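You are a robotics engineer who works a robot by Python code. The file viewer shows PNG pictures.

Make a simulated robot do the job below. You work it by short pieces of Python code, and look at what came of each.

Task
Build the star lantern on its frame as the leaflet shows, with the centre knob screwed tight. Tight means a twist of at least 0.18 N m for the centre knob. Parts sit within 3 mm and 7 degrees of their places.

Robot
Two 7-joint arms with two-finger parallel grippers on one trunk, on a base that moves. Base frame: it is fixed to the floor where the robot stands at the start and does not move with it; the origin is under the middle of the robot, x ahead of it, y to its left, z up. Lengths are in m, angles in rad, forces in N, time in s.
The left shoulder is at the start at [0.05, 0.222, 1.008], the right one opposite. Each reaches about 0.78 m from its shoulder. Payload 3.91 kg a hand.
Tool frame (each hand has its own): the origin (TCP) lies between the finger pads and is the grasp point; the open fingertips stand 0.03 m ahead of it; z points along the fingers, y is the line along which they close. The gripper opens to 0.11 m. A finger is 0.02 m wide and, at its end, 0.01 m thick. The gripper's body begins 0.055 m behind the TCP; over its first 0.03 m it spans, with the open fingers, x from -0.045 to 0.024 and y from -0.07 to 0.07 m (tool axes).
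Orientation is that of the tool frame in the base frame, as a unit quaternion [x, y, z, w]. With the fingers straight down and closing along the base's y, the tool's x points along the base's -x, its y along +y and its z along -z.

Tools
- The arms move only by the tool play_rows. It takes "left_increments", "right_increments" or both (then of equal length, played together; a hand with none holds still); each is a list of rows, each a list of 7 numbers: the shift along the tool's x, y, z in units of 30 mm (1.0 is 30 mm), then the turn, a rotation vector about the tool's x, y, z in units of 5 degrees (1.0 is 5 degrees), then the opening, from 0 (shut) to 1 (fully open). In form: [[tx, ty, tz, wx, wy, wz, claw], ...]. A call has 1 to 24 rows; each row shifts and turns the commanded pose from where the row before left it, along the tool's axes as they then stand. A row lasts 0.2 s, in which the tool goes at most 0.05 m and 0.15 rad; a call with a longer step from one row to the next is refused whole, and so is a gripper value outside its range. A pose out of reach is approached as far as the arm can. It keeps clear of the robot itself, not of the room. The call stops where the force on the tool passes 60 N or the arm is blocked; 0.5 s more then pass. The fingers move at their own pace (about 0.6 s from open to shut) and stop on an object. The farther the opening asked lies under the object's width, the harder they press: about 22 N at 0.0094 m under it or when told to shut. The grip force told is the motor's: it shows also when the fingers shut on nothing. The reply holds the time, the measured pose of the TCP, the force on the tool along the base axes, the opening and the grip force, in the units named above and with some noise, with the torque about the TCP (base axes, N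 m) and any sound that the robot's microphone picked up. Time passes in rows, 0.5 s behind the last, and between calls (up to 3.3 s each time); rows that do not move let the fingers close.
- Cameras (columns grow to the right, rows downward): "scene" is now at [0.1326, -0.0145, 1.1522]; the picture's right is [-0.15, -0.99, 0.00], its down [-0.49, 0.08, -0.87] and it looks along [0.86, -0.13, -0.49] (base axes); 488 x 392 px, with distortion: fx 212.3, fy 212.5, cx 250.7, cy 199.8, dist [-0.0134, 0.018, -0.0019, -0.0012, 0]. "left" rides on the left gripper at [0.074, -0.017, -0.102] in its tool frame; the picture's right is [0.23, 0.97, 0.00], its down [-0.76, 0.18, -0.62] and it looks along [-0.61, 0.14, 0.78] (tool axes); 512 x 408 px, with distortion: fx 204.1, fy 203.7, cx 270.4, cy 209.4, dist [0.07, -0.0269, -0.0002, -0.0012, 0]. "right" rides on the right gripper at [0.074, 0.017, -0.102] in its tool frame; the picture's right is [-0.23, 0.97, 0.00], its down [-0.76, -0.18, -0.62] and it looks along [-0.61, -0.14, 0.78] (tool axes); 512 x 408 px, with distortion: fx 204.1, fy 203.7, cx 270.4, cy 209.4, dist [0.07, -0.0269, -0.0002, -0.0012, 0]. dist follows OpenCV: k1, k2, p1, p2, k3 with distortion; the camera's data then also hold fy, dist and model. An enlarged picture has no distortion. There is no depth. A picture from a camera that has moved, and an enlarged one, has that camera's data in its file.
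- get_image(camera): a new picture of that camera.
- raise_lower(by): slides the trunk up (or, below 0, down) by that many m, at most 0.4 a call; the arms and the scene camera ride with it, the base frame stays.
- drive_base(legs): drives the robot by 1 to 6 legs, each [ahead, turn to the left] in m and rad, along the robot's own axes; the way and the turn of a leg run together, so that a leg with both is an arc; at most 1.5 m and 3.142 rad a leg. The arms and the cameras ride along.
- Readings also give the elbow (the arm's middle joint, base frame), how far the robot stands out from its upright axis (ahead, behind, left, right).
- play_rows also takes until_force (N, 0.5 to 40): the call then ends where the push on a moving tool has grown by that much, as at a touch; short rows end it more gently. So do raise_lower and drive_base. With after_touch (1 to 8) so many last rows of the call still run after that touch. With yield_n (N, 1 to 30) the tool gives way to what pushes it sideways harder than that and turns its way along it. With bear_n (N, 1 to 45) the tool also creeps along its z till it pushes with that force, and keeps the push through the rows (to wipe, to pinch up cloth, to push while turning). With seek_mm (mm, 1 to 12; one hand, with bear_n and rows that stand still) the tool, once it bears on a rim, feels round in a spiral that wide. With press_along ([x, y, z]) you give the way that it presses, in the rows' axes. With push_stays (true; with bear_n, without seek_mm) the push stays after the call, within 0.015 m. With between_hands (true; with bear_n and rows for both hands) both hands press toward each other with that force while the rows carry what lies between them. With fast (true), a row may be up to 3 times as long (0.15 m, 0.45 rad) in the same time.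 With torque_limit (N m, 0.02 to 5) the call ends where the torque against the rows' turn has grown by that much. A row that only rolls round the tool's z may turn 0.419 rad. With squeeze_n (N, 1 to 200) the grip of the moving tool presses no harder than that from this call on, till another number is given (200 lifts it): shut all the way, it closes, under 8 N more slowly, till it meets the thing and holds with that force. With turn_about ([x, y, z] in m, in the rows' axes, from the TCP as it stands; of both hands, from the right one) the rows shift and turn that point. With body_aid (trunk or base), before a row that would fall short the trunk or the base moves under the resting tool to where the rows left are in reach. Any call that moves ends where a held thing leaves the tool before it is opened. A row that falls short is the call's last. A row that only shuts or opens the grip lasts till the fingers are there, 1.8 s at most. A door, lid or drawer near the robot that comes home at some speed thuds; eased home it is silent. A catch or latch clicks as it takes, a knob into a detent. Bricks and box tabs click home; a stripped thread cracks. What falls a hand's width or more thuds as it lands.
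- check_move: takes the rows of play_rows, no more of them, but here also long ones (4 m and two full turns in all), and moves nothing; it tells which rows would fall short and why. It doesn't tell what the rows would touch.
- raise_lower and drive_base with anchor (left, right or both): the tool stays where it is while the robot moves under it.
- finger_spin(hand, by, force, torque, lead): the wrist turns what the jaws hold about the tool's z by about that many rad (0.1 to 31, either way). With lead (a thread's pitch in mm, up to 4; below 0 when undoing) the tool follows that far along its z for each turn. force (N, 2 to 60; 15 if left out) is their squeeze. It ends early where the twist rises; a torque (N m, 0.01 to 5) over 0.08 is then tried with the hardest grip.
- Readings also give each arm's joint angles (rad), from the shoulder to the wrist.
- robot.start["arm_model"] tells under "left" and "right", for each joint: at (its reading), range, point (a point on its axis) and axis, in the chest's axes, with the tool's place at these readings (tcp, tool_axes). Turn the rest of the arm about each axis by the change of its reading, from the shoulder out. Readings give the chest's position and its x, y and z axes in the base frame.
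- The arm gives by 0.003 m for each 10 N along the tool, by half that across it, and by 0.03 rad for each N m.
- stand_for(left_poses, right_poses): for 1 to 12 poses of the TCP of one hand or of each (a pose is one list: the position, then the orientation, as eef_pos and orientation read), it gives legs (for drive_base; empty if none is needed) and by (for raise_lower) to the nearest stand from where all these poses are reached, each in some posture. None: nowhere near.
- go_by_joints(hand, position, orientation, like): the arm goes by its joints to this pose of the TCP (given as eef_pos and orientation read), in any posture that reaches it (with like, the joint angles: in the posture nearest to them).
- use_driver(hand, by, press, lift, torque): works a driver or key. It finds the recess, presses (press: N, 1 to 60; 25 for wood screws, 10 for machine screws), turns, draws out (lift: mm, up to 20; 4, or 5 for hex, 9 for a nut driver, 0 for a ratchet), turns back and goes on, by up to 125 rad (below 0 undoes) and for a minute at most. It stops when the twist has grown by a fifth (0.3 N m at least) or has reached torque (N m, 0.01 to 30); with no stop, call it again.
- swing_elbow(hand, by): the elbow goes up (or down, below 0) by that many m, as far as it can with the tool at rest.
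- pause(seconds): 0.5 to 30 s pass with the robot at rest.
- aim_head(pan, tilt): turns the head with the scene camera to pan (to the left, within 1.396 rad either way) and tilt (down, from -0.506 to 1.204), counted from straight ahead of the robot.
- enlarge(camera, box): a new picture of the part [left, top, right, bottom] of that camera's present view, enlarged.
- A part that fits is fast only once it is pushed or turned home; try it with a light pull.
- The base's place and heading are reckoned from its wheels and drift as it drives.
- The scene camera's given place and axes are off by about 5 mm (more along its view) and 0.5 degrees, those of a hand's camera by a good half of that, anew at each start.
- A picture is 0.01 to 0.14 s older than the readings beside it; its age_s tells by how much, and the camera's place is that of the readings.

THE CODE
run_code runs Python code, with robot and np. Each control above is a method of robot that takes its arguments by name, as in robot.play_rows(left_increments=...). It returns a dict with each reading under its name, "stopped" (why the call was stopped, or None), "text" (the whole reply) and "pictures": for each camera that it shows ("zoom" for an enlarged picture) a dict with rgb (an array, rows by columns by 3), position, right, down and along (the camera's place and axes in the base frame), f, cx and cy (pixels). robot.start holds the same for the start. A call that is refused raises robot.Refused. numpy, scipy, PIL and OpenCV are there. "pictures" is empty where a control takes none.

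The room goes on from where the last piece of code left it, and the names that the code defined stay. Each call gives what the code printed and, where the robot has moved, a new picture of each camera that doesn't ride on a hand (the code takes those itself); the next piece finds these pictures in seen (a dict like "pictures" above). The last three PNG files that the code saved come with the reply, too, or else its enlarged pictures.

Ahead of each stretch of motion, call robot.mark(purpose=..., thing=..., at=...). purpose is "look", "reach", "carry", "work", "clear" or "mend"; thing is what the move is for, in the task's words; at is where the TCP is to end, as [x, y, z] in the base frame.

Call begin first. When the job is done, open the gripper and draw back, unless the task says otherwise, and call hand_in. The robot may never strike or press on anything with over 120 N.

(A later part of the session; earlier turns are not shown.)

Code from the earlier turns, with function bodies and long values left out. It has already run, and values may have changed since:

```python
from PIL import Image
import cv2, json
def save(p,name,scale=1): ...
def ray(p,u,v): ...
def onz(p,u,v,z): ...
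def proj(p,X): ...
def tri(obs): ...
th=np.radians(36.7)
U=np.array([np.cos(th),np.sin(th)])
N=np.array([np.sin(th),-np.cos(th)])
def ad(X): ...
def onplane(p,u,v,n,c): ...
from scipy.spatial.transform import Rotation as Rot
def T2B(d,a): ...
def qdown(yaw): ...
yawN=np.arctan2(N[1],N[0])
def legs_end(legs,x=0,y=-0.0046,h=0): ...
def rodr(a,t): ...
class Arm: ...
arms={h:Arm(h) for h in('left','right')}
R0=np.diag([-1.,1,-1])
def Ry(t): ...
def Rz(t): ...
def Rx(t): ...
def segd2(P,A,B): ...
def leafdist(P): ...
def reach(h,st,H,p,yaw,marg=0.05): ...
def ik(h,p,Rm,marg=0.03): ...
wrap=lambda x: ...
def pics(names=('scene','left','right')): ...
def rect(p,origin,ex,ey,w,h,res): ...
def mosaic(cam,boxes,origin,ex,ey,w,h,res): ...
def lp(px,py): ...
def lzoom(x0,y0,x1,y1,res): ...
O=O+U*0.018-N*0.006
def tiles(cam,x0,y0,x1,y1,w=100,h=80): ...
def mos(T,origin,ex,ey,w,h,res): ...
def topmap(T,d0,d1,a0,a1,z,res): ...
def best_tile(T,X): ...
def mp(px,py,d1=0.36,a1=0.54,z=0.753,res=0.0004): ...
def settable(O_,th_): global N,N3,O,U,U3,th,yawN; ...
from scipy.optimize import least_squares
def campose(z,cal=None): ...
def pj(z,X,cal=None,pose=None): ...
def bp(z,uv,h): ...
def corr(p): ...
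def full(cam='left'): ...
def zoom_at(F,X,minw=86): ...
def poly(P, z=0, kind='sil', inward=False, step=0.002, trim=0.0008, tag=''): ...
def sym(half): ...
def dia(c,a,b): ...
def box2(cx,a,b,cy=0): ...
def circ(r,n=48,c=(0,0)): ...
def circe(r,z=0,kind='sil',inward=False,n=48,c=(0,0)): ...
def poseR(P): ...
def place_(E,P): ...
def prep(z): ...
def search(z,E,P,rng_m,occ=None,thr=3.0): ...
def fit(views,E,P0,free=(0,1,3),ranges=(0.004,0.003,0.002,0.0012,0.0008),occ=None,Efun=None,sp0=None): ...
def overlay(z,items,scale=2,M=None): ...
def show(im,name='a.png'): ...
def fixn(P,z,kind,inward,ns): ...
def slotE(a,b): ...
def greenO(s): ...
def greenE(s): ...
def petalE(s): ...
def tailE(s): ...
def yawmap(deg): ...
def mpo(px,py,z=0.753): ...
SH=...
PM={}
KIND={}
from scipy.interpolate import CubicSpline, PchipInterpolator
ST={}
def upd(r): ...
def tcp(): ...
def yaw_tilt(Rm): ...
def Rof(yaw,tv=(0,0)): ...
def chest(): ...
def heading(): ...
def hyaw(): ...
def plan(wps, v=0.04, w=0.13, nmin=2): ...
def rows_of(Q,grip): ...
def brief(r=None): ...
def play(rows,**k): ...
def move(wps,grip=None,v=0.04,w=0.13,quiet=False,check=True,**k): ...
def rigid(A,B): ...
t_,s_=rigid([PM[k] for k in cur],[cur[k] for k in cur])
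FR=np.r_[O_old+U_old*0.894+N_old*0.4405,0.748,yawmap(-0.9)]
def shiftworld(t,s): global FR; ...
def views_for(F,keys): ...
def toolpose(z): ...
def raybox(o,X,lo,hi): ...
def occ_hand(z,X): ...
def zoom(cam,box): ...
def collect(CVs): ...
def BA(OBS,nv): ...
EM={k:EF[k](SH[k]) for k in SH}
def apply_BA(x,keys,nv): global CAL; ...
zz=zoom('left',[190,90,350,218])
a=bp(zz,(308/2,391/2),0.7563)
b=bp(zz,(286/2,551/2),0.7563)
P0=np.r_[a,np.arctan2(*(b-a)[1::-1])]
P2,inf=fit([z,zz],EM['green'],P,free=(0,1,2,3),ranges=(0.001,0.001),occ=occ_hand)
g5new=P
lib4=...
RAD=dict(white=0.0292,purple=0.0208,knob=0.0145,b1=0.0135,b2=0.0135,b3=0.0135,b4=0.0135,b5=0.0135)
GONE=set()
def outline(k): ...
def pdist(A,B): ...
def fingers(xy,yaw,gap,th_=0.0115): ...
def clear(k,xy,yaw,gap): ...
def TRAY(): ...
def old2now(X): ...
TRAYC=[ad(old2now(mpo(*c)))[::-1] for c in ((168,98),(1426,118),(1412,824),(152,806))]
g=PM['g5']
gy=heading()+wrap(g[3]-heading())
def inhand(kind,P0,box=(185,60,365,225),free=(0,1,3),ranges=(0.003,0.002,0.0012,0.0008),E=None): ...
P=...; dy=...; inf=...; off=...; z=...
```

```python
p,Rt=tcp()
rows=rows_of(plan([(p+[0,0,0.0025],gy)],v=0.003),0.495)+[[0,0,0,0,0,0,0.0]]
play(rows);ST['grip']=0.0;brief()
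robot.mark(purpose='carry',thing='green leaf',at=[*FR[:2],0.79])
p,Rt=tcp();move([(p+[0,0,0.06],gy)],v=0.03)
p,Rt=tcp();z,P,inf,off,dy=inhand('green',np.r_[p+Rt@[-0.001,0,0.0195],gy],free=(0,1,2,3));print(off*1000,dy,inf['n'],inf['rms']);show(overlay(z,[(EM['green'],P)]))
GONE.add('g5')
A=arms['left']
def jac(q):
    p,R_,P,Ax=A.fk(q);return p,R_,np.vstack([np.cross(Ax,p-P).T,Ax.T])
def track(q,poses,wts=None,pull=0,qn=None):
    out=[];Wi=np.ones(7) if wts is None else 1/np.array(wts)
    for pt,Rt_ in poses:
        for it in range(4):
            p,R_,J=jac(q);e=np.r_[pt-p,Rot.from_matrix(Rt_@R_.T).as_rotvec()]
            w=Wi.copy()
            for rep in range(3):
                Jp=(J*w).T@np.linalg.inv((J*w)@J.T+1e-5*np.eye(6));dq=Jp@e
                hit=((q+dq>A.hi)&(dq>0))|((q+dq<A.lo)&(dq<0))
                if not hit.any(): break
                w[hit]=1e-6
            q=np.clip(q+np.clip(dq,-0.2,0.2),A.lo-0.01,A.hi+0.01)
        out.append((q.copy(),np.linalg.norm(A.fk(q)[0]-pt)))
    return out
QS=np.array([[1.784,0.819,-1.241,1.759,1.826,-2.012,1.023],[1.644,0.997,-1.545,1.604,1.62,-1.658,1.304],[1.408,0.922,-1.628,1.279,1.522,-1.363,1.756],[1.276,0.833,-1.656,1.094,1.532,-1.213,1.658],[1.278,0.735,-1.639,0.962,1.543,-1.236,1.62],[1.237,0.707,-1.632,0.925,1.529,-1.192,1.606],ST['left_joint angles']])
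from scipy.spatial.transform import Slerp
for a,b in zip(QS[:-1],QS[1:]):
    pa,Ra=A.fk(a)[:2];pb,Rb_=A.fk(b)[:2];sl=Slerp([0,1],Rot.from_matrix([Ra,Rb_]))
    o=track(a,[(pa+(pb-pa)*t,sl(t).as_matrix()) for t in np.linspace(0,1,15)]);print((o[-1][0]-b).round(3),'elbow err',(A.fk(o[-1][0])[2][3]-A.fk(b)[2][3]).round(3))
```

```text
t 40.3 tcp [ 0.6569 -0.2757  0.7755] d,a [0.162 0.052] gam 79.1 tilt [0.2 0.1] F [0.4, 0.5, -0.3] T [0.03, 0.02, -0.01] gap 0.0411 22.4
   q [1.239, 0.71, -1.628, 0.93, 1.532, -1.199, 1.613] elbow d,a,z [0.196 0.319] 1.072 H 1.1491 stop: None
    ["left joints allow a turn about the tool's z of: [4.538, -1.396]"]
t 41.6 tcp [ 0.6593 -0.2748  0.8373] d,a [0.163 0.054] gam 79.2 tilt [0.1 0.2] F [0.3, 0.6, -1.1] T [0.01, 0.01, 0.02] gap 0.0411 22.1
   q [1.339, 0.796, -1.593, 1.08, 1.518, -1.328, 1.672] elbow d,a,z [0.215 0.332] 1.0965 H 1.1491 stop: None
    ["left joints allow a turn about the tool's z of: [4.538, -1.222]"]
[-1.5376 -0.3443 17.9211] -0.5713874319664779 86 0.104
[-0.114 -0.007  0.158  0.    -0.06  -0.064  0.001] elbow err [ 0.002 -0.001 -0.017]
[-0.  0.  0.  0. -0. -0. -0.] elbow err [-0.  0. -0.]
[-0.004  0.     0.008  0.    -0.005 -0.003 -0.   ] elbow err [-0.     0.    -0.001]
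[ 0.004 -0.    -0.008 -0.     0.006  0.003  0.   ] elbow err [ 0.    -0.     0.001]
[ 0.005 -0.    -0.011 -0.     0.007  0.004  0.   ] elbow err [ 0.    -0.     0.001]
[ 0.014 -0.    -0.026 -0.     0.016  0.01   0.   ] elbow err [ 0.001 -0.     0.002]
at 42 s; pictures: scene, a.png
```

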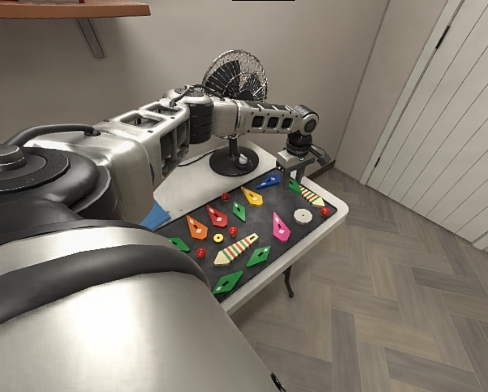

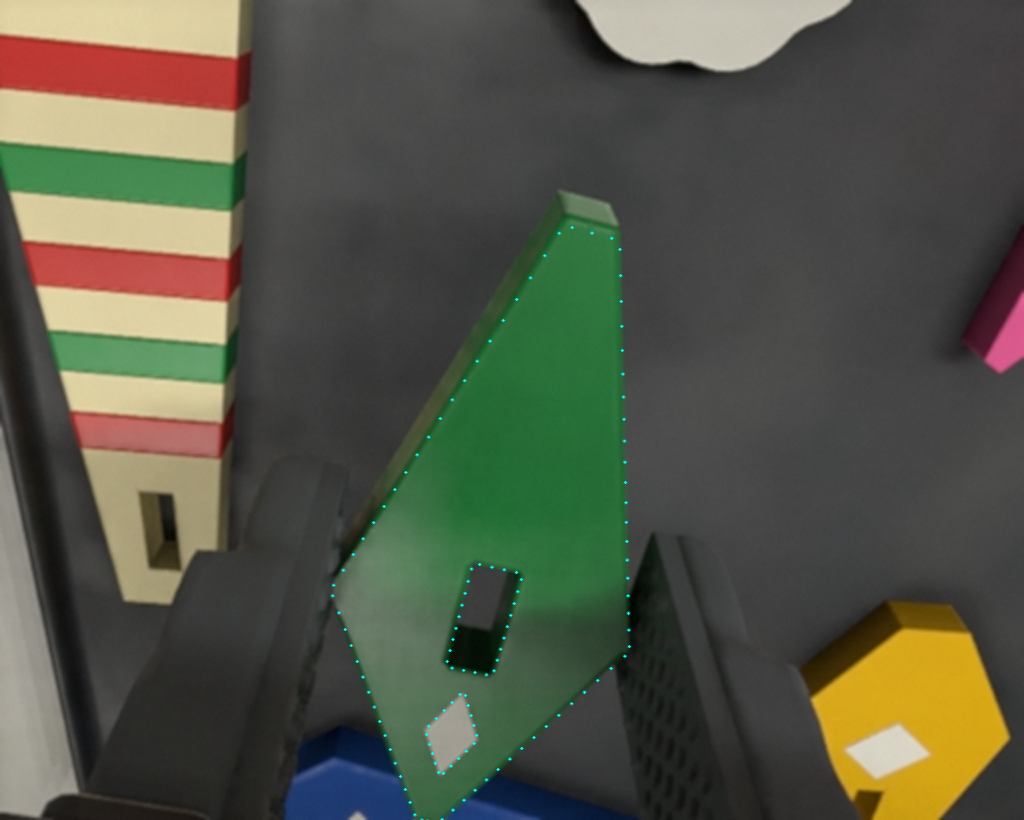

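```python
print('frame d,a',ad(FR)[::-1],'yaw',np.degrees(wrap(FR[3]-th-np.pi)))
def armclear(q,c,Rb):
    p,R_,P,_=A.fk(q);S_,E_,W_=[c+Rb@P[i] for i in(1,3,5)];p=c+Rb@p;R_=Rb@R_
    t=np.linspace(0,1,10)[:,None]
    def tb(X): X=np.atleast_2d(X);return np.stack([(X[:,:2]-O)@N,(X[:,:2]-O)@U,X[:,2]],1)
    up_=leafdist(tb(S_+(E_-S_)*t)).min()-0.058;fo=leafdist(tb(E_+(W_-E_)*t)).min()-0.048
    hd=np.array([[x,y,z] for x in(-.045,.03) for y in(-.075,.075) for z in(-.055,-.11)]+[[0.1,-0.017,-0.12],[0.09,-0.017,-0.09],[0.1,0.005,-0.12],[0.1,-0.04,-0.12]])
    ha=min(leafdist(tb(p+hd@R_.T)).min(),leafdist(tb(W_+(p-W_)*t[:6])).min()-0.05)
    return np.array([up_,fo,ha]),E_
def standpose(d,a,psi,H=1.149): return np.r_[T2B(d,a),H],Rz(yawN+np.radians(psi))
def simQ(q,Q,c,Rb):
    o=track(q,[(Rb.T@(x[:3]-c),Rb.T@Rof(x[3],x[4:])) for x in Q]);cl=np.array([armclear(x[0],c,Rb)[0] for x in o]);qq=np.array([x[0] for x in o])
    return dict(q=qq[-1],cl=cl.min(0),clend=cl[-1],err=max(x[1] for x in o),marg=np.minimum(qq-A.lo,A.hi-qq).min(0),step=abs(np.diff(np.r_[[q],qq],axis=0)).max(),el=armclear(qq[-1],c,Rb)[1])
def densify(K,n=30):
    K=np.array(K);s=np.r_[0,np.cumsum(np.linalg.norm(np.diff(K[:,:3],axis=0),axis=1)+0.1*abs(np.diff(K[:,3]))+1e-6)];return PchipInterpolator(s,K)(np.linspace(0,s[-1],n))
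def fpt(r,deg,z=0): return np.r_[FR[:2]+r*np.array([np.cos(FR[3]+np.radians(deg)),np.sin(FR[3]+np.radians(deg))]),z]
qnow=np.array(ST['left_joint angles'])
TG=[('g72',0.077,72,72,.782),('g144',.077,144,144,.782),('g216',.077,216,36,.782),('g288',.077,288,108,.782),('g0',.077,0,0,.782),('c',0,0,90,.81),('b288',.131,288,108,.79),('b216',.131,216,90,.79)]
for st in [(-0.222,0.73,-87.7),(-0.233,0.72,-78),(-0.241,0.706,-70),(-0.243,0.73,-70),(-0.252,0.70,-58)]:
    c,Rb=standpose(*st);print(st);hd=yawN+np.radians(st[2]);f0=hd+wrap(FR[3]-hd)
    p0,R_=A.fk(qnow)[:2];p0=c+Rb@p0;y0=hd+np.radians(79.2)
    for nm,r_,deg,gam,zz in TG:
        y1=f0+np.radians(gam)
        K=[np.r_[p0,y0,0,0],np.r_[T2B(0.38,0.5),0.86,(y0+y1)/2,0,0],np.r_[fpt(r_,deg,0.86),y1,0,0],np.r_[fpt(r_,deg,zz),y1,0,0]]
        s=simQ(qnow,densify(K,40),c,Rb);print('  ',nm,'cl',s['cl'].round(3),'err %.3f'%s['err'],'q',s['q'].round(2),'marg %.2f'%s['marg'].min(),'step %.2f'%s['step'],'elz %.3f'%s['el'][2])
```

```text
frame d,a [0.423 0.902] yaw -0.9000000000000458
(-0.222, 0.73, -87.7)
   g72 cl [0.05  0.064 0.1  ] err 0.000 q [ 1.78  2.24 -2.3   0.77  1.9  -1.09 -0.3 ] marg 0.26 step 0.12 elz 1.100
   g144 cl [0.036 0.046 0.112] err 0.000 q [ 1.81  2.35 -2.28  0.61  1.92 -1.13  0.7 ] marg 0.14 step 0.14 elz 1.088
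   g216 cl [0.057 0.076 0.095] err 0.000 q [ 1.35  2.47 -2.5   1.24  2.32 -0.71 -1.11] marg 0.00 step 0.15 elz 1.183
   g288 cl [0.057 0.08  0.056] err 0.000 q [ 1.16  2.4  -2.43  1.61  2.15 -0.49  0.53] marg 0.01 step 0.14 elz 1.220
   g0 cl [0.057 0.076 0.09 ] err 0.000 q [ 1.55  2.41 -2.21  1.39  1.73 -0.93 -1.14] marg 0.07 step 0.12 elz 1.142
   c cl [0.057 0.08  0.106] err 0.000 q [ 1.5   2.52 -2.17  1.27  1.85 -0.99  0.17] marg 0.00 step 0.08 elz 1.154
   b288 cl [0.057 0.055 0.006] err 0.000 q [ 0.94  2.36 -2.45  1.86  2.24 -0.25  0.56] marg 0.01 step 0.20 elz 1.256
   b216 cl [0.056 0.061 0.052] err 0.000 q [ 1.33  2.56 -2.55  1.23  2.4  -0.7  -0.33] marg 0.00 step 0.19 elz 1.190
(-0.233, 0.72, -78)
   g72 cl [0.048 0.063 0.104] err 0.000 q [ 1.76  1.99 -2.45  0.8   2.05 -1.03 -0.26] marg 0.11 step 0.17 elz 1.113
   g144 cl [0.046 0.056 0.113] err 0.000 q [ 1.81  2.15 -2.38  0.7   1.98 -1.09  0.79] marg 0.18 step 0.15 elz 1.099
   g216 cl [0.048 0.041 0.096] err 0.000 q [ 1.57  2.47 -2.22  1.3   1.77 -0.95 -0.83] marg 0.02 step 0.10 elz 1.137
   g288 cl [0.048 0.051 0.056] err 0.000 q [ 1.42  2.41 -2.22  1.64  1.66 -0.81  0.82] marg 0.04 step 0.08 elz 1.168
   g0 cl [0.048 0.063 0.093] err 0.000 q [ 1.47  2.15 -2.21  1.39  1.79 -0.88 -1.08] marg 0.30 step 0.12 elz 1.152
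   c cl [0.048 0.063 0.11 ] err 0.000 q [ 1.47  2.3  -2.14  1.3   1.84 -0.98  0.25] marg 0.21 step 0.08 elz 1.157
   b288 cl [0.048 0.041 0.006] err 0.000 q [ 1.18  2.4  -2.24  1.88  1.62 -0.6   1.01] marg 0.00 step 0.08 elz 1.218
   b216 cl [0.048 0.049 0.052] err 0.000 q [ 1.4   2.48 -2.34  1.31  2.05 -0.8  -0.08] marg 0.00 step 0.11 elz 1.175
(-0.241, 0.706, -70)
   g72 cl [0.05  0.062 0.106] err 0.000 q [ 1.34  1.65 -2.51  0.75  2.62 -0.91 -0.4 ] marg 0.06 step 0.37 elz 1.136
   g144 cl [0.05  0.06  0.116] err 0.000 q [ 1.86  1.95 -2.54  0.69  2.07 -1.06  0.81] marg 0.03 step 0.22 elz 1.104
   g216 cl [0.05  0.045 0.096] err 0.000 q [ 1.54  2.27 -2.23  1.31  1.8  -0.92 -0.79] marg 0.20 step 0.10 elz 1.142
   g288 cl [0.05  0.053 0.056] err 0.000 q [ 1.38  2.21 -2.18  1.63  1.67 -0.81  0.86] marg 0.21 step 0.09 elz 1.170
   g0 cl [0.05  0.062 0.095] err 0.000 q [ 1.37  1.94 -2.14  1.36  1.86 -0.86 -1.07] marg 0.43 step 0.12 elz 1.157
   c cl [0.05  0.062 0.11 ] err 0.000 q [ 1.41  2.1  -2.11  1.29  1.88 -0.96  0.28] marg 0.39 step 0.09 elz 1.160
   b288 cl [0.05  0.029 0.006] err 0.000 q [ 1.31  2.31 -2.16  1.88  1.51 -0.78  1.06] marg 0.12 step 0.08 elz 1.187
   b216 cl [0.05  0.034 0.052] err 0.000 q [ 1.53  2.41 -2.2   1.33  1.79 -0.94  0.05] marg 0.08 step 0.08 elz 1.146
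(-0.243, 0.73, -70)
   g72 cl [0.049 0.058 0.106] err 0.000 q [ 1.38  1.65 -2.44  0.79  2.48 -0.91 -0.3 ] marg 0.12 step 0.23 elz 1.136
   g144 cl [0.049 0.058 0.111] err 0.000 q [ 1.72  1.9  -2.53  0.78  2.19 -0.99  0.87] marg 0.03 step 0.23 elz 1.120
   g216 cl [0.049 0.05  0.096] err 0.000 q [ 1.5   2.23 -2.22  1.36  1.8  -0.89 -0.7 ] marg 0.23 step 0.11 elz 1.149
   g288 cl [0.049 0.058 0.056] err 0.000 q [ 1.34  2.16 -2.15  1.66  1.66 -0.79  0.94] marg 0.26 step 0.08 elz 1.173
   g0 cl [0.049 0.058 0.094] err 0.000 q [ 1.32  1.89 -2.09  1.37  1.86 -0.85 -1.01] marg 0.47 step 0.11 elz 1.158
   c cl [0.049 0.058 0.113] err 0.000 q [ 1.37  2.06 -2.08  1.32  1.88 -0.94  0.35] marg 0.42 step 0.09 elz 1.164
   b288 cl [0.049 0.033 0.006] err 0.000 q [ 1.29  2.25 -2.13  1.9   1.48 -0.77  1.15] marg 0.17 step 0.08 elz 1.188
   b216 cl [0.049 0.041 0.052] err 0.000 q [ 1.49  2.38 -2.2   1.4   1.78 -0.91  0.14] marg 0.11 step 0.08 elz 1.153
(-0.252, 0.7, -58)
   g72 cl [0.049 0.067 0.11 ] err 0.000 q [ 0.97  1.38 -1.79  0.6   2.23 -1.05 -0.26] marg 0.57 step 0.10 elz 1.104
   g144 cl [0.049 0.067 0.111] err 0.000 q [ 1.06  1.5  -2.18  0.64  2.59 -0.97  0.75] marg 0.27 step 0.22 elz 1.120
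   g216 cl [0.049 0.054 0.096] err 0.000 q [ 1.38  1.92 -2.16  1.3   1.9  -0.86 -0.71] marg 0.40 step 0.12 elz 1.154
   g288 cl [0.049 0.054 0.056] err 0.000 q [ 1.25  1.89 -2.01  1.59  1.69 -0.83  0.94] marg 0.52 step 0.06 elz 1.166
   g0 cl [0.049 0.067 0.096] err 0.000 q [ 1.18  1.63 -1.87  1.27  1.84 -0.92 -1.02] marg 0.65 step 0.12 elz 1.143
   c cl [0.049 0.067 0.113] err 0.000 q [ 1.24  1.78 -1.91  1.24  1.9  -0.97  0.34] marg 0.65 step 0.07 elz 1.157
   b288 cl [0.049 0.029 0.006] err 0.000 q [ 1.23  1.99 -2.    1.84  1.5  -0.83  1.16] marg 0.42 step 0.06 elz 1.176
   b216 cl [0.049 0.043 0.052] err 0.000 q [ 1.42  2.08 -2.17  1.36  1.85 -0.89  0.15] marg 0.37 step 0.10 elz 1.157
at 42 s; pictures: none, as the robot has not moved
```

```python
print({k:tuple(ad(P)[::-1]) for k,P in PM.items() if k in('g4','pink','yellow','b3','white','red')})
c,Rb=chest();print(ad(c),np.degrees(wrap(heading()-yawN)))
leg=[-0.13,float(np.radians(8))]
robot.mark(purpose='carry',thing='green leaf',at=[*fpt(0.077,72)[:2],0.785])
r=upd(robot.drive_base(legs=[leg]));ST['yawc']=heading()+np.radians(79);brief();print(ad(chest()[0]),np.degrees(wrap(heading()-yawN)))
F=full();vs=views_for(F,['g4','yellow','red','orange','blue','pink','t1']);cur={}
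for k,z in vs:
    P,inf=fit([z],EM[KIND[k]],PM[k],ranges=(0.008,0.006,0.004,0.002,0.001),occ=occ_hand);print(k,(P-PM[k])*1000,inf['n'],inf['rms'])
save(F,'a.png',2)
```

```text
{'g4': (np.float64(0.227), np.float64(0.225)), 'red': (np.float64(0.252), np.float64(0.296)), 'yellow': (np.float64(0.251), np.float64(0.151)), 'pink': (np.float64(0.093), np.float64(0.169)), 'white': (np.float64(0.078), np.float64(0.08)), 'b3': (np.float64(0.29), np.float64(0.233))}
[ 0.579 -0.218] -87.66919247841818
t 43.1 tcp [ 0.8416 -0.2155  0.8374] d,a [0.216 0.238] gam 79.1 tilt [-0.3 -0.1] F [0.3, -0.1, 0.2] T [-0.04, 0.0, 0.01] gap 0.0411 21.9
   q [1.34, 0.796, -1.595, 1.087, 1.51, -1.326, 1.681] elbow d,a,z [0.227 0.521] 1.099 H 1.1496 stop: None
[ 0.708 -0.231] -79.94485033748848
g4 [ -4.6604  -6.8882   0.     -91.7405] 13 0.029
yellow [ 1.8503  0.5066  0.     -0.0144] 114 0.125
red [ 1.8866  0.7201  0.     -0.9008] 33 0.062
orange [1.7754 0.6548 0.     1.2791] 111 0.05
blue [ 1.7783  0.1502  0.     -0.129 ] 122 0.105
t1 [241.3646 596.61     0.       2.4734] 0 9
at 43 s; pictures: scene, a.png
```

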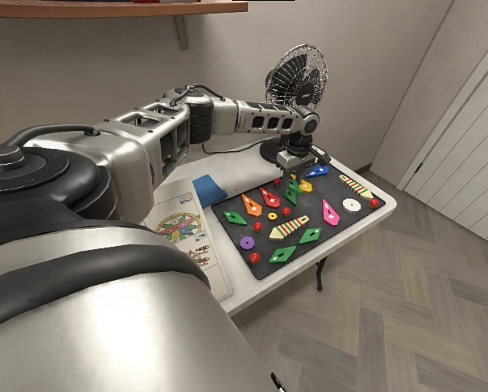

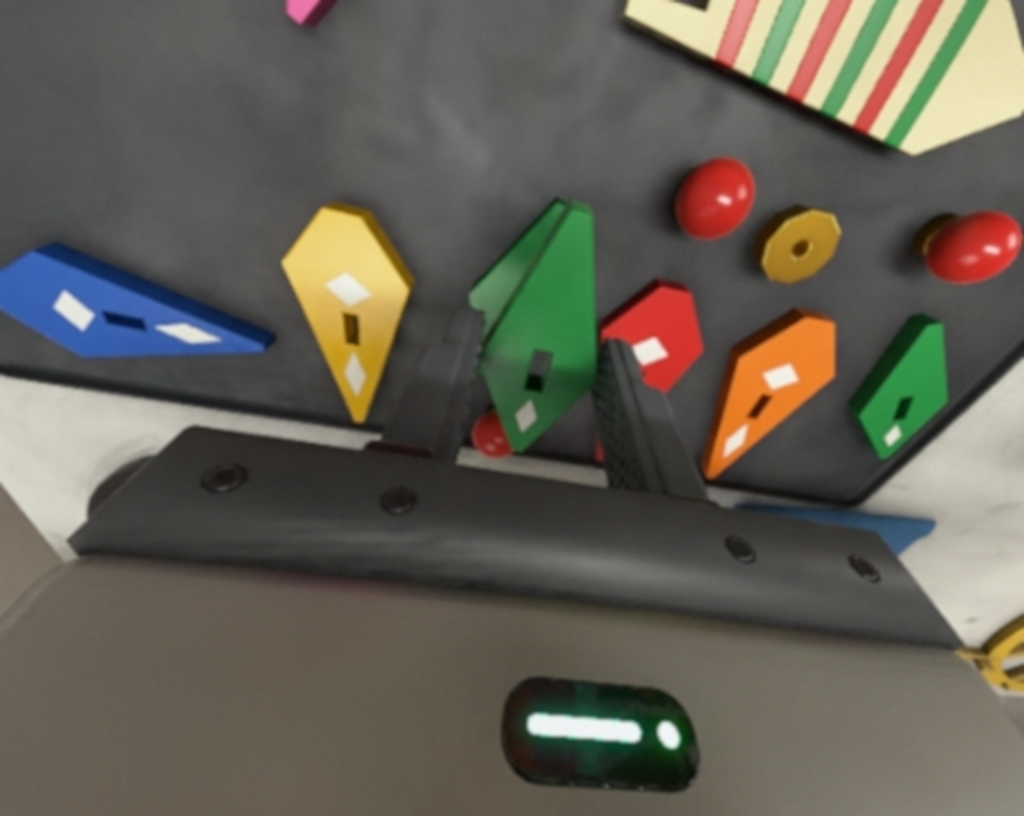

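```python
shiftworld(0,np.array([0.0018,0.0005]))
lib5=r'''
def go(wps,grip=None,mincl=0.015,v=0.04,w=0.13,dry=False,**k):
    Q=plan(wps,v,w);c,Rb=chest();Qd=np.stack([np.interp(np.linspace(0,len(Q)-1,3*len(Q)),np.arange(len(Q)),Q[:,j]) for j in range(6)],1)
    s=simQ(np.array(ST['left_joint angles']),Qd,c,Rb);ST['sim']=s
    t=robot.check_move(left_increments=rows_of(Q,0.5)[:24])['text']
    print('sim rows',len(Q)-1,'cl',s['cl'].round(3),'err %.4f'%s['err'],'q',s['q'].round(2),'marg %.2f'%s['marg'].min(),'step %.2f'%s['step'],'elz %.3f'%s['el'][2],'|',t)
    if dry: return
    if s['cl'].min()<mincl or 'every row is in reach' not in t: raise Exception('not played')
    if callable(grip): grip=grip(np.linspace(0,1,len(Q))[1:])
    r=move(wps,grip=grip,v=v,w=w,check=False,**k)
    print('   clear now',armclear(np.array(ST['left_joint angles']),*chest())[0].round(3))
    return r
def TP(d,a,z): return np.r_[T2B(d,a),z]
def FY(deg): return heading()+wrap(FR[3]-heading())+np.radians(deg)
'''
open('/tmp/lib5.py','w').write(lib5);exec(lib5)
go([(TP(0.35,0.45,0.875),FY(80)),(TP(0.385,0.70,0.89),FY(72))])
F=full();save(F,'a.png',2)
FV1=tiles('left',280,0,512,230)
Image.fromarray(topmap([corr(z) for z in FV1],0.25,0.6,0.66,1.1,0.752,0.0003)).save('b.png')
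```

```text
sim rows 14 cl [0.051 0.07  0.093] err 0.0000 q [ 1.31  2.24 -1.74  1.8   1.65 -1.17  0.59] marg 0.33 step 0.04 elz 1.191 | every row is in reach
t 46.3 tcp [ 1.3215 -0.0938  0.8909] d,a [0.385 0.702] gam 61.3 tilt [-0.1  0.1] F [-0.7, -0.3, -0.6] T [0.0, -0.01, 0.01] gap 0.0411 21.8
   q [1.293, 2.25, -1.73, 1.805, 1.662, -1.168, 0.592] elbow d,a,z [0.205 0.901] 1.1904 H 1.1453 stop: None
    ["left joints allow a turn about the tool's z of: [3.491, -2.443]"]
   clear now [0.123 0.125 0.093]
at 46 s; pictures: scene, a.png, b.png
```

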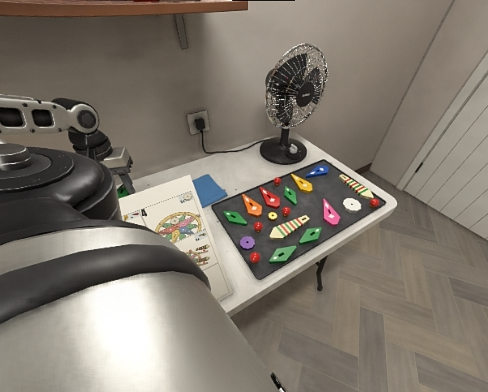

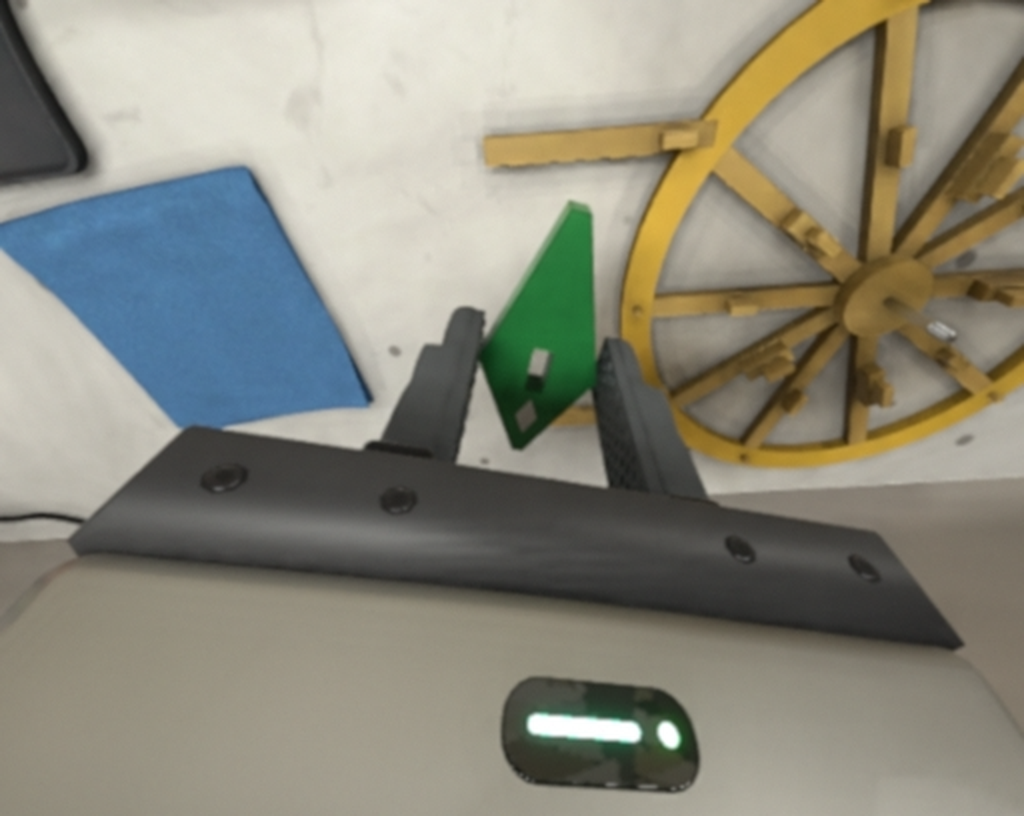

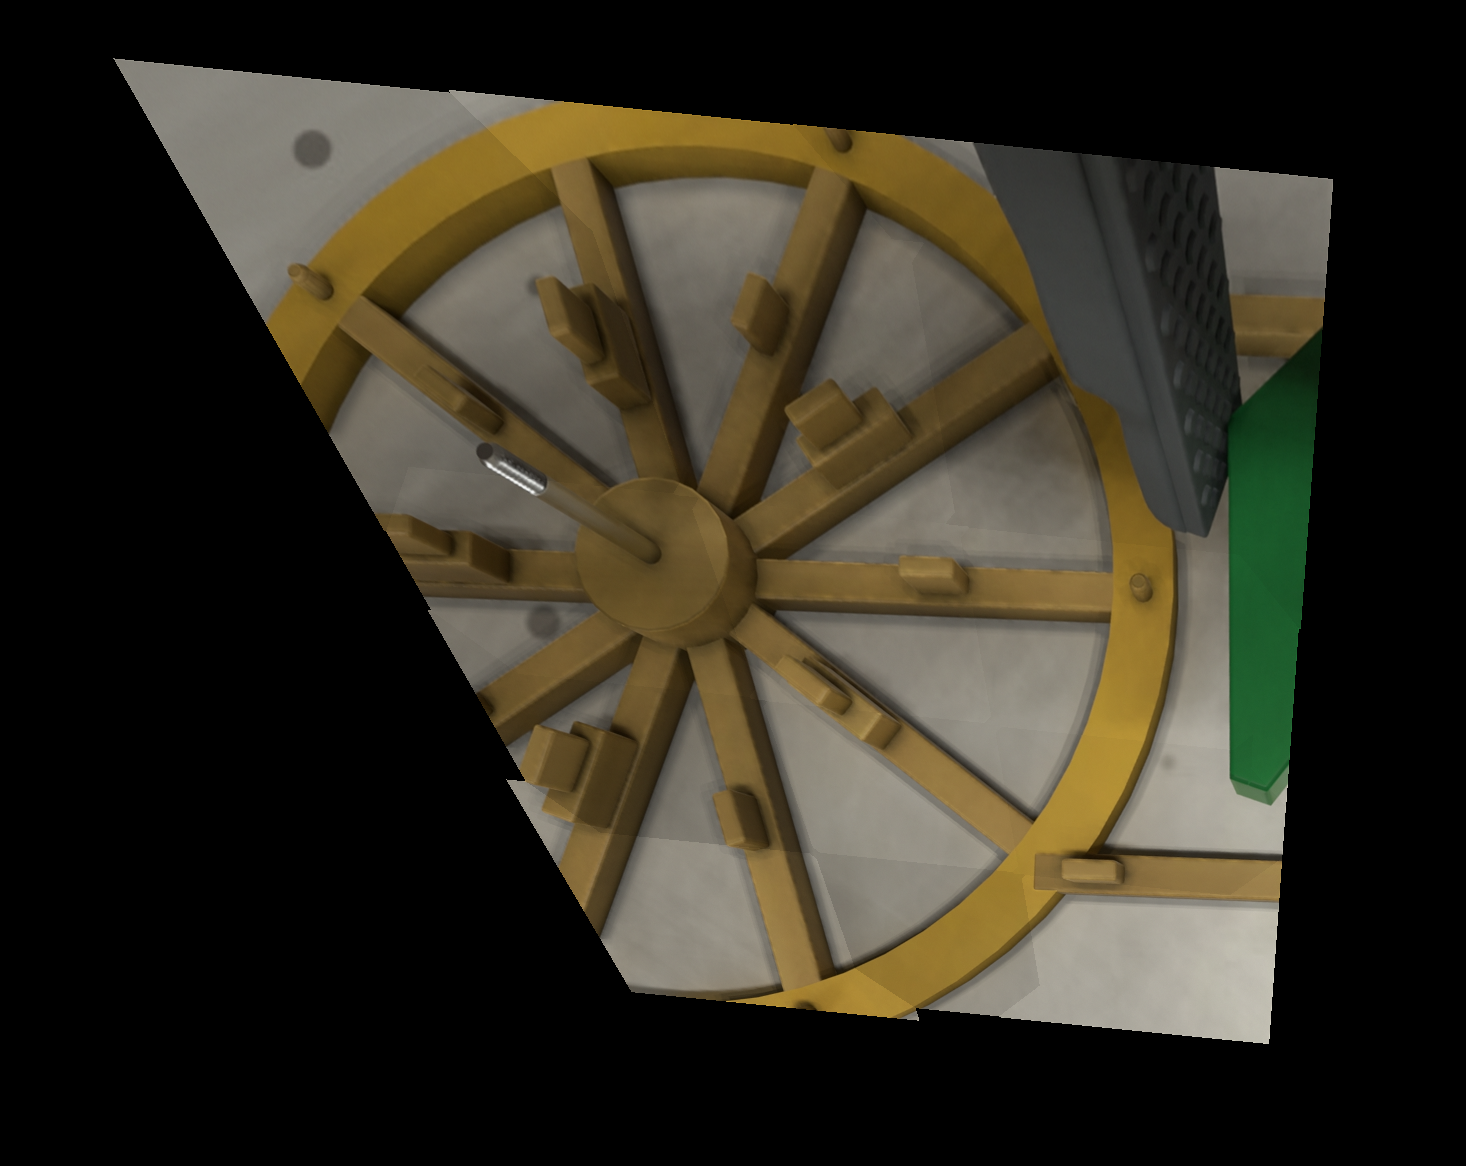

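```python
lib6=r'''
def rotE(E,deg):
    R_=Rz(np.radians(deg));return np.c_[E[:,:3]@R_.T,E[:,3:6]@R_.T,E[:,6:9]@R_.T,E[:,9]]
def seg(a,b,n,N_,kind='sil'):
    a=np.array(a,float)/1000;b=np.array(b,float)/1000;t=(b-a)/np.linalg.norm(b-a);return np.array([[*p,*t,*N_,kind=='sil'] for p in np.linspace(a,b,n)])
def blockE(cx,a,b,z0,z1,cy=0):
    E=fixn(box2(cx,a,b,cy),z1/1000,'sil',0,[3,7,3,7]);return E
FN=['Ro','Ri','ws','yb','wb','xb1','Rh','zh','rg','ta','tb','zg','rp','zp','ra','rb','zr','xt','rr']
FS=np.array([145,127,5.6,83,5.6,215,21,12,77,7.4,2.5,11.5,63,24,14,4.5,12,126,63.])
def frameP(s):
    d=dict(zip(FN,s));g={}
    Eo=circe(d['Ro']/1000,n=240);ang=np.degrees(np.arctan2(Eo[:,1],Eo[:,0]));g['ro']=Eo[(abs(abs(ang)-35)>4.5)&(abs(ang)<174)]
    Ei=circe(d['Ri']/1000,inward=True,n=240);ang=np.degrees(np.arctan2(Ei[:,1],Ei[:,0]));g['ri']=Ei[abs((ang+18)%36-18)>4]
    for i in range(10):
        r0,r1=(55,72) if i%2==0 else (40,84)
        segs=[(28,60,10),(92,123,10)] if i%2==0 else [(28,42,5),(84,123,12)]
        g['sp%d'%i]=rotE(np.concatenate([seg([a,sg*d['ws'],0],[b,sg*d['ws'],0],n,[0,sg,0]) for sg in(1,-1) for a,b,n in segs]),36*i)
        if i%2==0: g['tab%d'%i]=rotE(blockE(d['rg'],d['ta'],d['tb'],0,d['zg']),36*i)
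        else: g['tab%d'%i]=rotE(blockE(d['rp'],d['ta'],d['tb'],0,d['zp']),36*i);g['ris%d'%i]=rotE(blockE(d['rr'],d['ra'],d['rb'],0,d['zr']),36*i)
    for j,sy in enumerate((1,-1)):
        g['bar%d'%j]=np.concatenate([seg([140,sy*d['yb']+sg*d['wb'],0],[208,sy*d['yb']+sg*d['wb'],0],20,[0,sg,0]) for sg in(1,-1)]+[seg([d['xb1'],sy*d['yb']-4,0],[d['xb1'],sy*d['yb']+4,0],4,[1,0,0])])
        g['ttab%d'%j]=blockE(d['xt'],d['ta'],d['tb'],0,d['zg'],sy*d['yb'])
    g['hub']=circe(d['Rh']/1000,d['zh']/1000,n=40)
    return g
def frameE(s,keep=None): return np.concatenate([v for k,v in frameP(s).items() if keep is None or k.startswith(keep)])
HELD={}
PLACED={}
def inpoly(uv,P):
    P=cv2.convexHull(np.asarray(P,'float32'))[:,0];m=np.ones(len(uv),bool);c=P.mean(0)
    for a,b in zip(P,np.roll(P,-1,0)):
        n=np.array([b[1]-a[1],a[0]-b[0]]);n/=np.linalg.norm(n)+1e-9
        if n@(c-a)>0: n=-n
        m&=(uv-a)@n<5
    return m
def prism(Q,z0,z1): return np.r_[np.c_[Q,np.full(len(Q),z0)],np.c_[Q,np.full(len(Q),z1)]]
def occ_all(z,X,skip=None):
    m=occ_hand(z,X);uv=pj(z,X);cp,Rc=campose(z)
    H_=z.get('held',HELD.get('hull'))
    if H_ is not None:
        p,Rt=toolpose(z);m|=inpoly(uv,pj(z,p+H_@Rt.T))
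    for k,Hh in PLACED.items():
        if k==skip: continue
        W_=Hh@Rz(FR[3]).T+FR[:3]
        if ((W_-cp)@Rc[:,2]).min()>0.01: m|=inpoly(uv,pj(z,W_))
    return m
def sethold(kind,P,z):
    p,Rt=toolpose(z);Rp=poseR(P);HELD.update(kind=kind,t=Rt.T@(P[:3]-p),R=Rt.T@Rp)
    Q=prism(greenO(SH[kind]),0,-0.012) if kind in SH else HULL[kind]
    HELD['hull']=Q@HELD['R'].T+HELD['t']
def heldpose(z):
    p,Rt=toolpose(z);Rp=Rt@HELD['R'];y,tv=yaw_tilt(Rp@R0);return np.r_[p+Rt@HELD['t'],y,tv]
'''
open('/tmp/lib6.py','w').write(lib6);exec(lib6)
p,Rt=tcp();z,P,inf,off,dy=inhand('green',np.r_[p+Rt@[-0.0015,0,0.018],hyaw()],free=(0,1,2,3));print(off*1000,dy,inf['n'],inf['rms']);sethold('green',P,z)
P0=np.r_[T2B(0.6-575*.0003,1.1-685*.0003),0.752,FR[3]]
E=frameE(FS,('ro','ri','sp','bar'));E=np.concatenate([v for k,v in frameP(FS).items() if not k.startswith(('ris','tab','ttab','hub'))])
P,inf=fit(FV1,E,P0,ranges=(0.005,0.004,0.003,0.002),occ=occ_all);print(P,ad(P),inf['n'],inf['tot'],inf['rms'])
P,inf=fit(FV1,None,P,Efun=frameE,sp0=FS,ranges=(0.002,0.0015,0.001,0.0008),occ=occ_all);print(P,inf['n'],inf['tot'],inf['rms'],dict(zip(FN,inf['sp'].round(2))))
FR=P.copy();FS1=inf['sp']
show(overlay(zoom('left',[230,10,512,235]),[(frameE(FS1),FR)],3))
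go([(fpt(0.0785,72,0.84),FY(72))])
F=full();save(F,'b.png',2)
FV2=tiles('left',0,0,512,235,w=160,h=128)
```

```text
[-0.9465 -0.6107 17.1819] -0.3652877513669279 87 0.086
[ 1.5046 -0.0208  0.752  -2.5819] [0.894 0.427] 247 423 0.364
[ 1.5043 -0.0209  0.752  -2.5831] 680 732 0.095 {'Ro': np.float64(147.06), 'Ri': np.float64(128.02), 'ws': np.float64(5.89), 'yb': np.float64(84.61), 'wb': np.float64(8.06), 'xb1': np.float64(215.0), 'Rh': np.float64(21.83), 'zh': np.float64(12.98), 'rg': np.float64(77.65), 'ta': np.float64(7.87), 'tb': np.float64(2.98), 'zg': np.float64(11.59), 'rp': np.float64(63.6), 'zp': np.float64(24.05), 'ra': np.float64(16.31), 'rb': np.float64(4.91), 'zr': np.float64(12.24), 'xt': np.float64(127.39), 'rr': np.float64(63.16)}
sim rows 7 cl [0.076 0.09  0.093] err 0.0000 q [ 1.61  2.12 -2.08  0.9   1.87 -1.19 -0.24] marg 0.30 step 0.06 elz 1.131 | every row is in reach
t 48.7 tcp [ 1.5238 -0.0985  0.8402] d,a [0.502 0.867] gam 59.8 tilt [ 0.3 -0.1] F [-0.5, 1.0, 0.1] T [0.0, -0.03, 0.01] gap 0.0411 21.6
   q [1.602, 2.105, -2.098, 0.878, 1.892, -1.183, -0.243] elbow d,a,z [0.235 0.875] 1.1344 H 1.1453 stop: None
    ["left joints allow a turn about the tool's z of: [2.793, -3.316]"]
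   clear now [0.076 0.092 0.204]
at 49 s; pictures: scene, a.png, b.png
```

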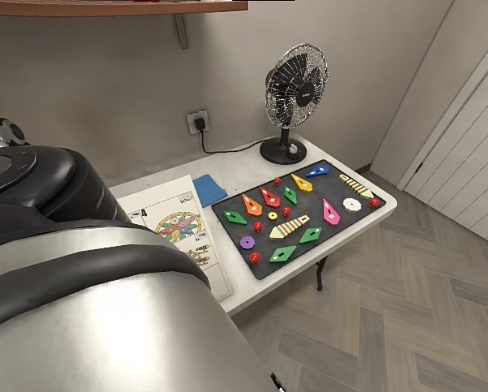

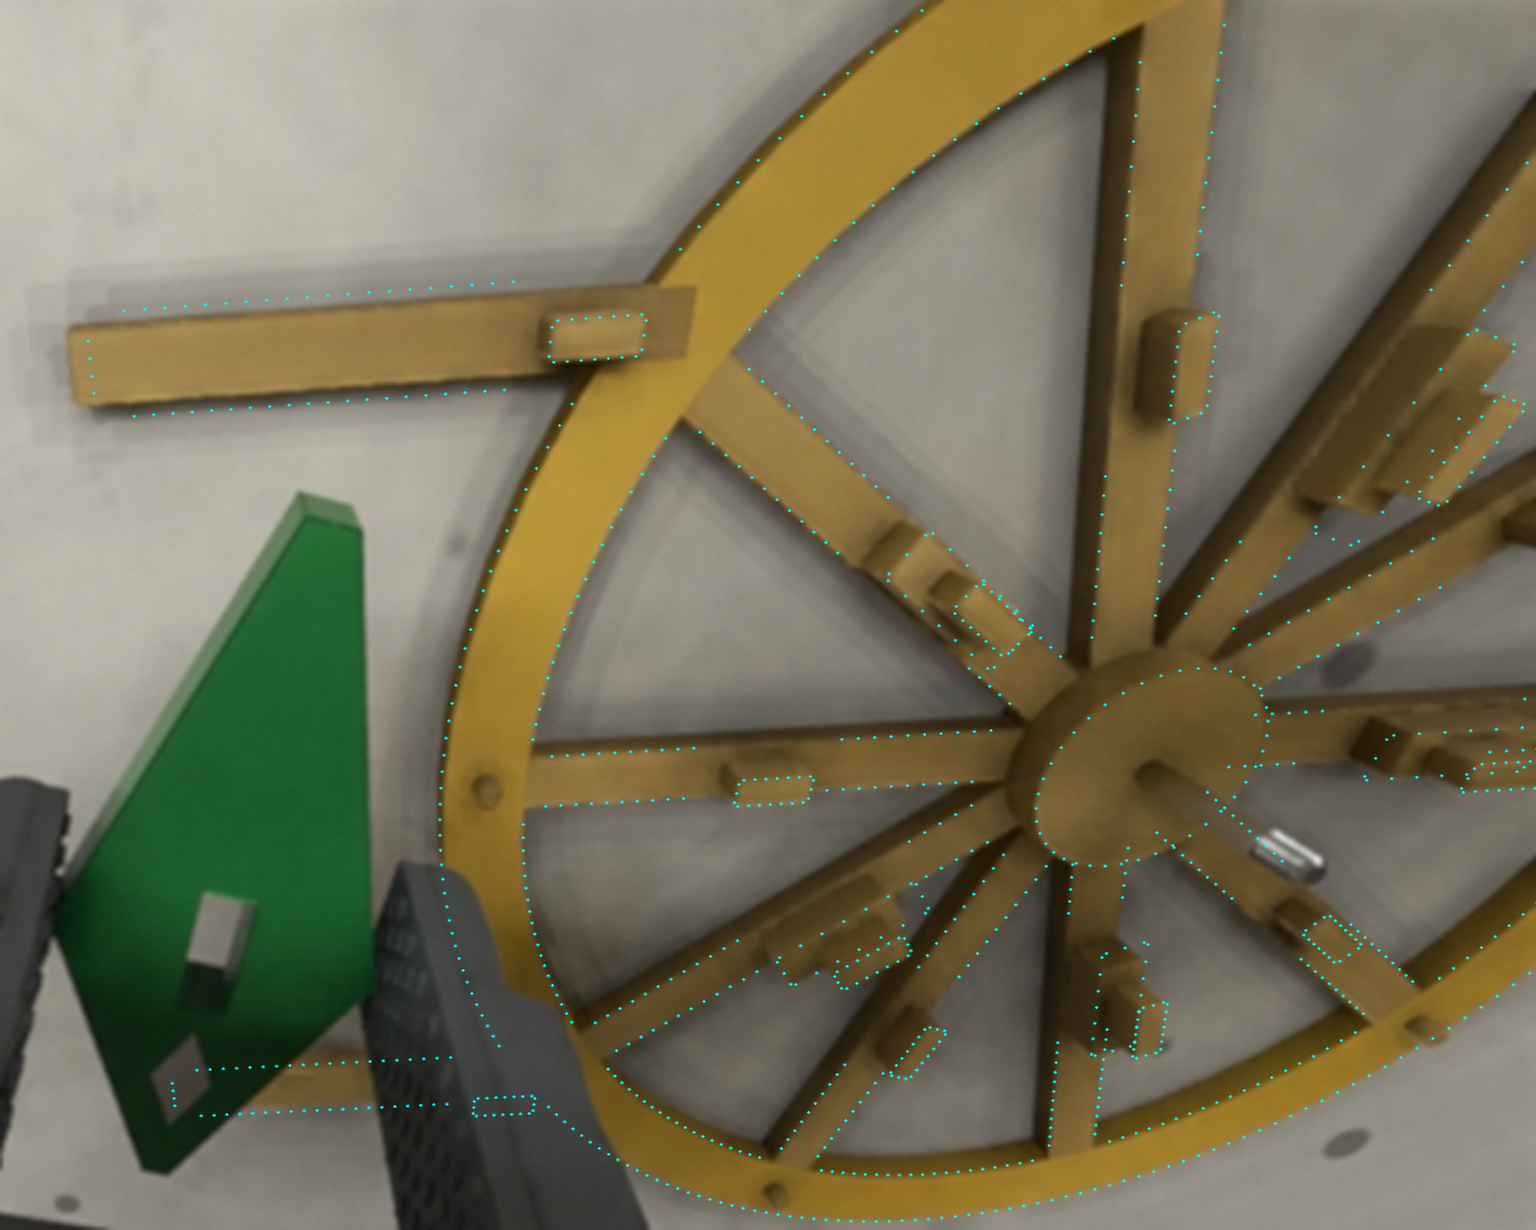

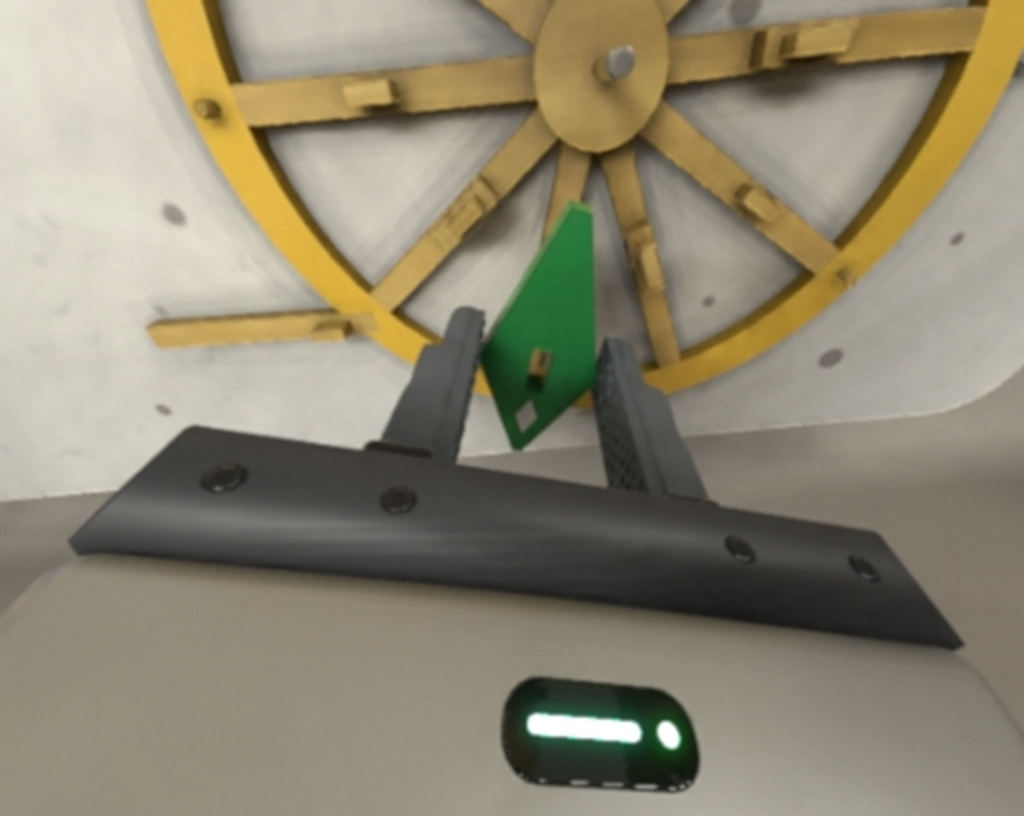

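```python
for z in FV1+FV2: z['held']=HELD['hull']
def BAframe(VS,sp0,P0,its=(0.002,0.0012,0.0008,0.0006),Efun=None,occ=None):
    Efun=Efun or frameE;occ=occ or occ_all
    nv=len(VS);sp=np.array(sp0,float);P=np.array(P0,float);vn=np.zeros((nv,6));ns=len(sp)
    def adj(z,v):
        p,Rc=campose(z);return p+v[:3],Rot.from_rotvec(v[3:]).as_matrix()@Rc
    def equiv(P,z,v):  # object pose as seen by the unadjusted camera
        p,_=campose(z);Rv=Rot.from_rotvec(v[3:]).as_matrix();Ro=Rv.T@poseR(P);y,tv=yaw_tilt(Ro@R0);return np.r_[p+Rv.T@(P[:3]-p-v[:3]),y,tv]
    for rg in its:
        E=Efun(sp);M=[[search(z,E,equiv(P,z,vn[i]),rg,occ) for z in vs] for i,vs in enumerate(VS)]
        def res(x):
            X=place_(Efun(x[4:4+ns]),x[:4])[0];v=x[4+ns:].reshape(nv,6);o=[(v/np.r_[[0.0005]*3,[0.0015]*3]).ravel(),(x[4:4+ns]-sp0)/3]
            for i,vs in enumerate(VS):
                ps=adj(vs[0],v[i])
                for z,(idx,tg,n2) in zip(vs,M[i]):
                    e=((pj(z,X[idx],pose=ps)-tg)*n2).sum(1)*((X[idx]-ps[0])@ps[1][:,2])/z['f']/max(0.0002,rg/5);o.append(np.sign(e)*np.sqrt(np.log1p(e**2)))
            return np.concatenate(o)
        s=least_squares(res,np.r_[P[:4],sp,vn.ravel()],x_scale='jac',max_nfev=15);P=s.x[:4];sp=s.x[4:4+ns];vn=s.x[4+ns:].reshape(nv,6)
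    sd=np.sqrt(np.diag(np.linalg.pinv(s.jac.T@s.jac)));print('P',P,'sd',sd[:4]*1000,'vn',(vn*1000).round(2),'rms',1.48*np.median(abs(s.fun))*0.2)
    return P,sp,sd[4:4+ns]
FS=FS1.copy();FS[4]=6;FS[5]=218;FS[14]=14;FS[18]=65.5
P,sp,sd=BAframe([FV1,FV2],FS,FR);print({k:(float(a.round(2)),float(b.round(2))) for k,a,b in zip(FN,sp,sd)})
FR=P.copy();FS2=sp.copy()
show(overlay(zoom('left',[60,0,480,235]),[(frameE(FS2),FR)],3))
show(np.hstack([zoom('left',b)['rgb'] for b in ([85,20,210,90],[270,0,355,68],[360,0,445,68])]).astype('uint8'),'b.png')
```

```text
P [ 1.5049 -0.0202  0.7509 -2.5835] sd [0.5158 0.3819 0.7718 1.0263] vn [[ 0.38  0.2  -0.3   2.06  1.18  0.53]
 [-0.37 -0.21  0.3   0.43 -0.68 -0.16]] rms 0.09791092407824262
{'Ro': (146.96, 0.47), 'Ri': (128.23, 0.41), 'ws': (5.97, 0.02), 'yb': (84.76, 0.27), 'wb': (6.13, 0.04), 'xb1': (219.93, 0.71), 'Rh': (21.83, 0.08), 'zh': (13.1, 0.1), 'rg': (77.87, 0.25), 'ta': (7.95, 0.05), 'tb': (2.99, 0.02), 'zg': (11.69, 0.08), 'rp': (63.68, 0.21), 'zp': (24.16, 0.1), 'ra': (13.91, 0.07), 'rb': (4.93, 0.03), 'zr': (12.32, 0.1), 'xt': (127.76, 0.41), 'rr': (65.83, 0.21)}
at 49 s; pictures: a.png, b.png
```

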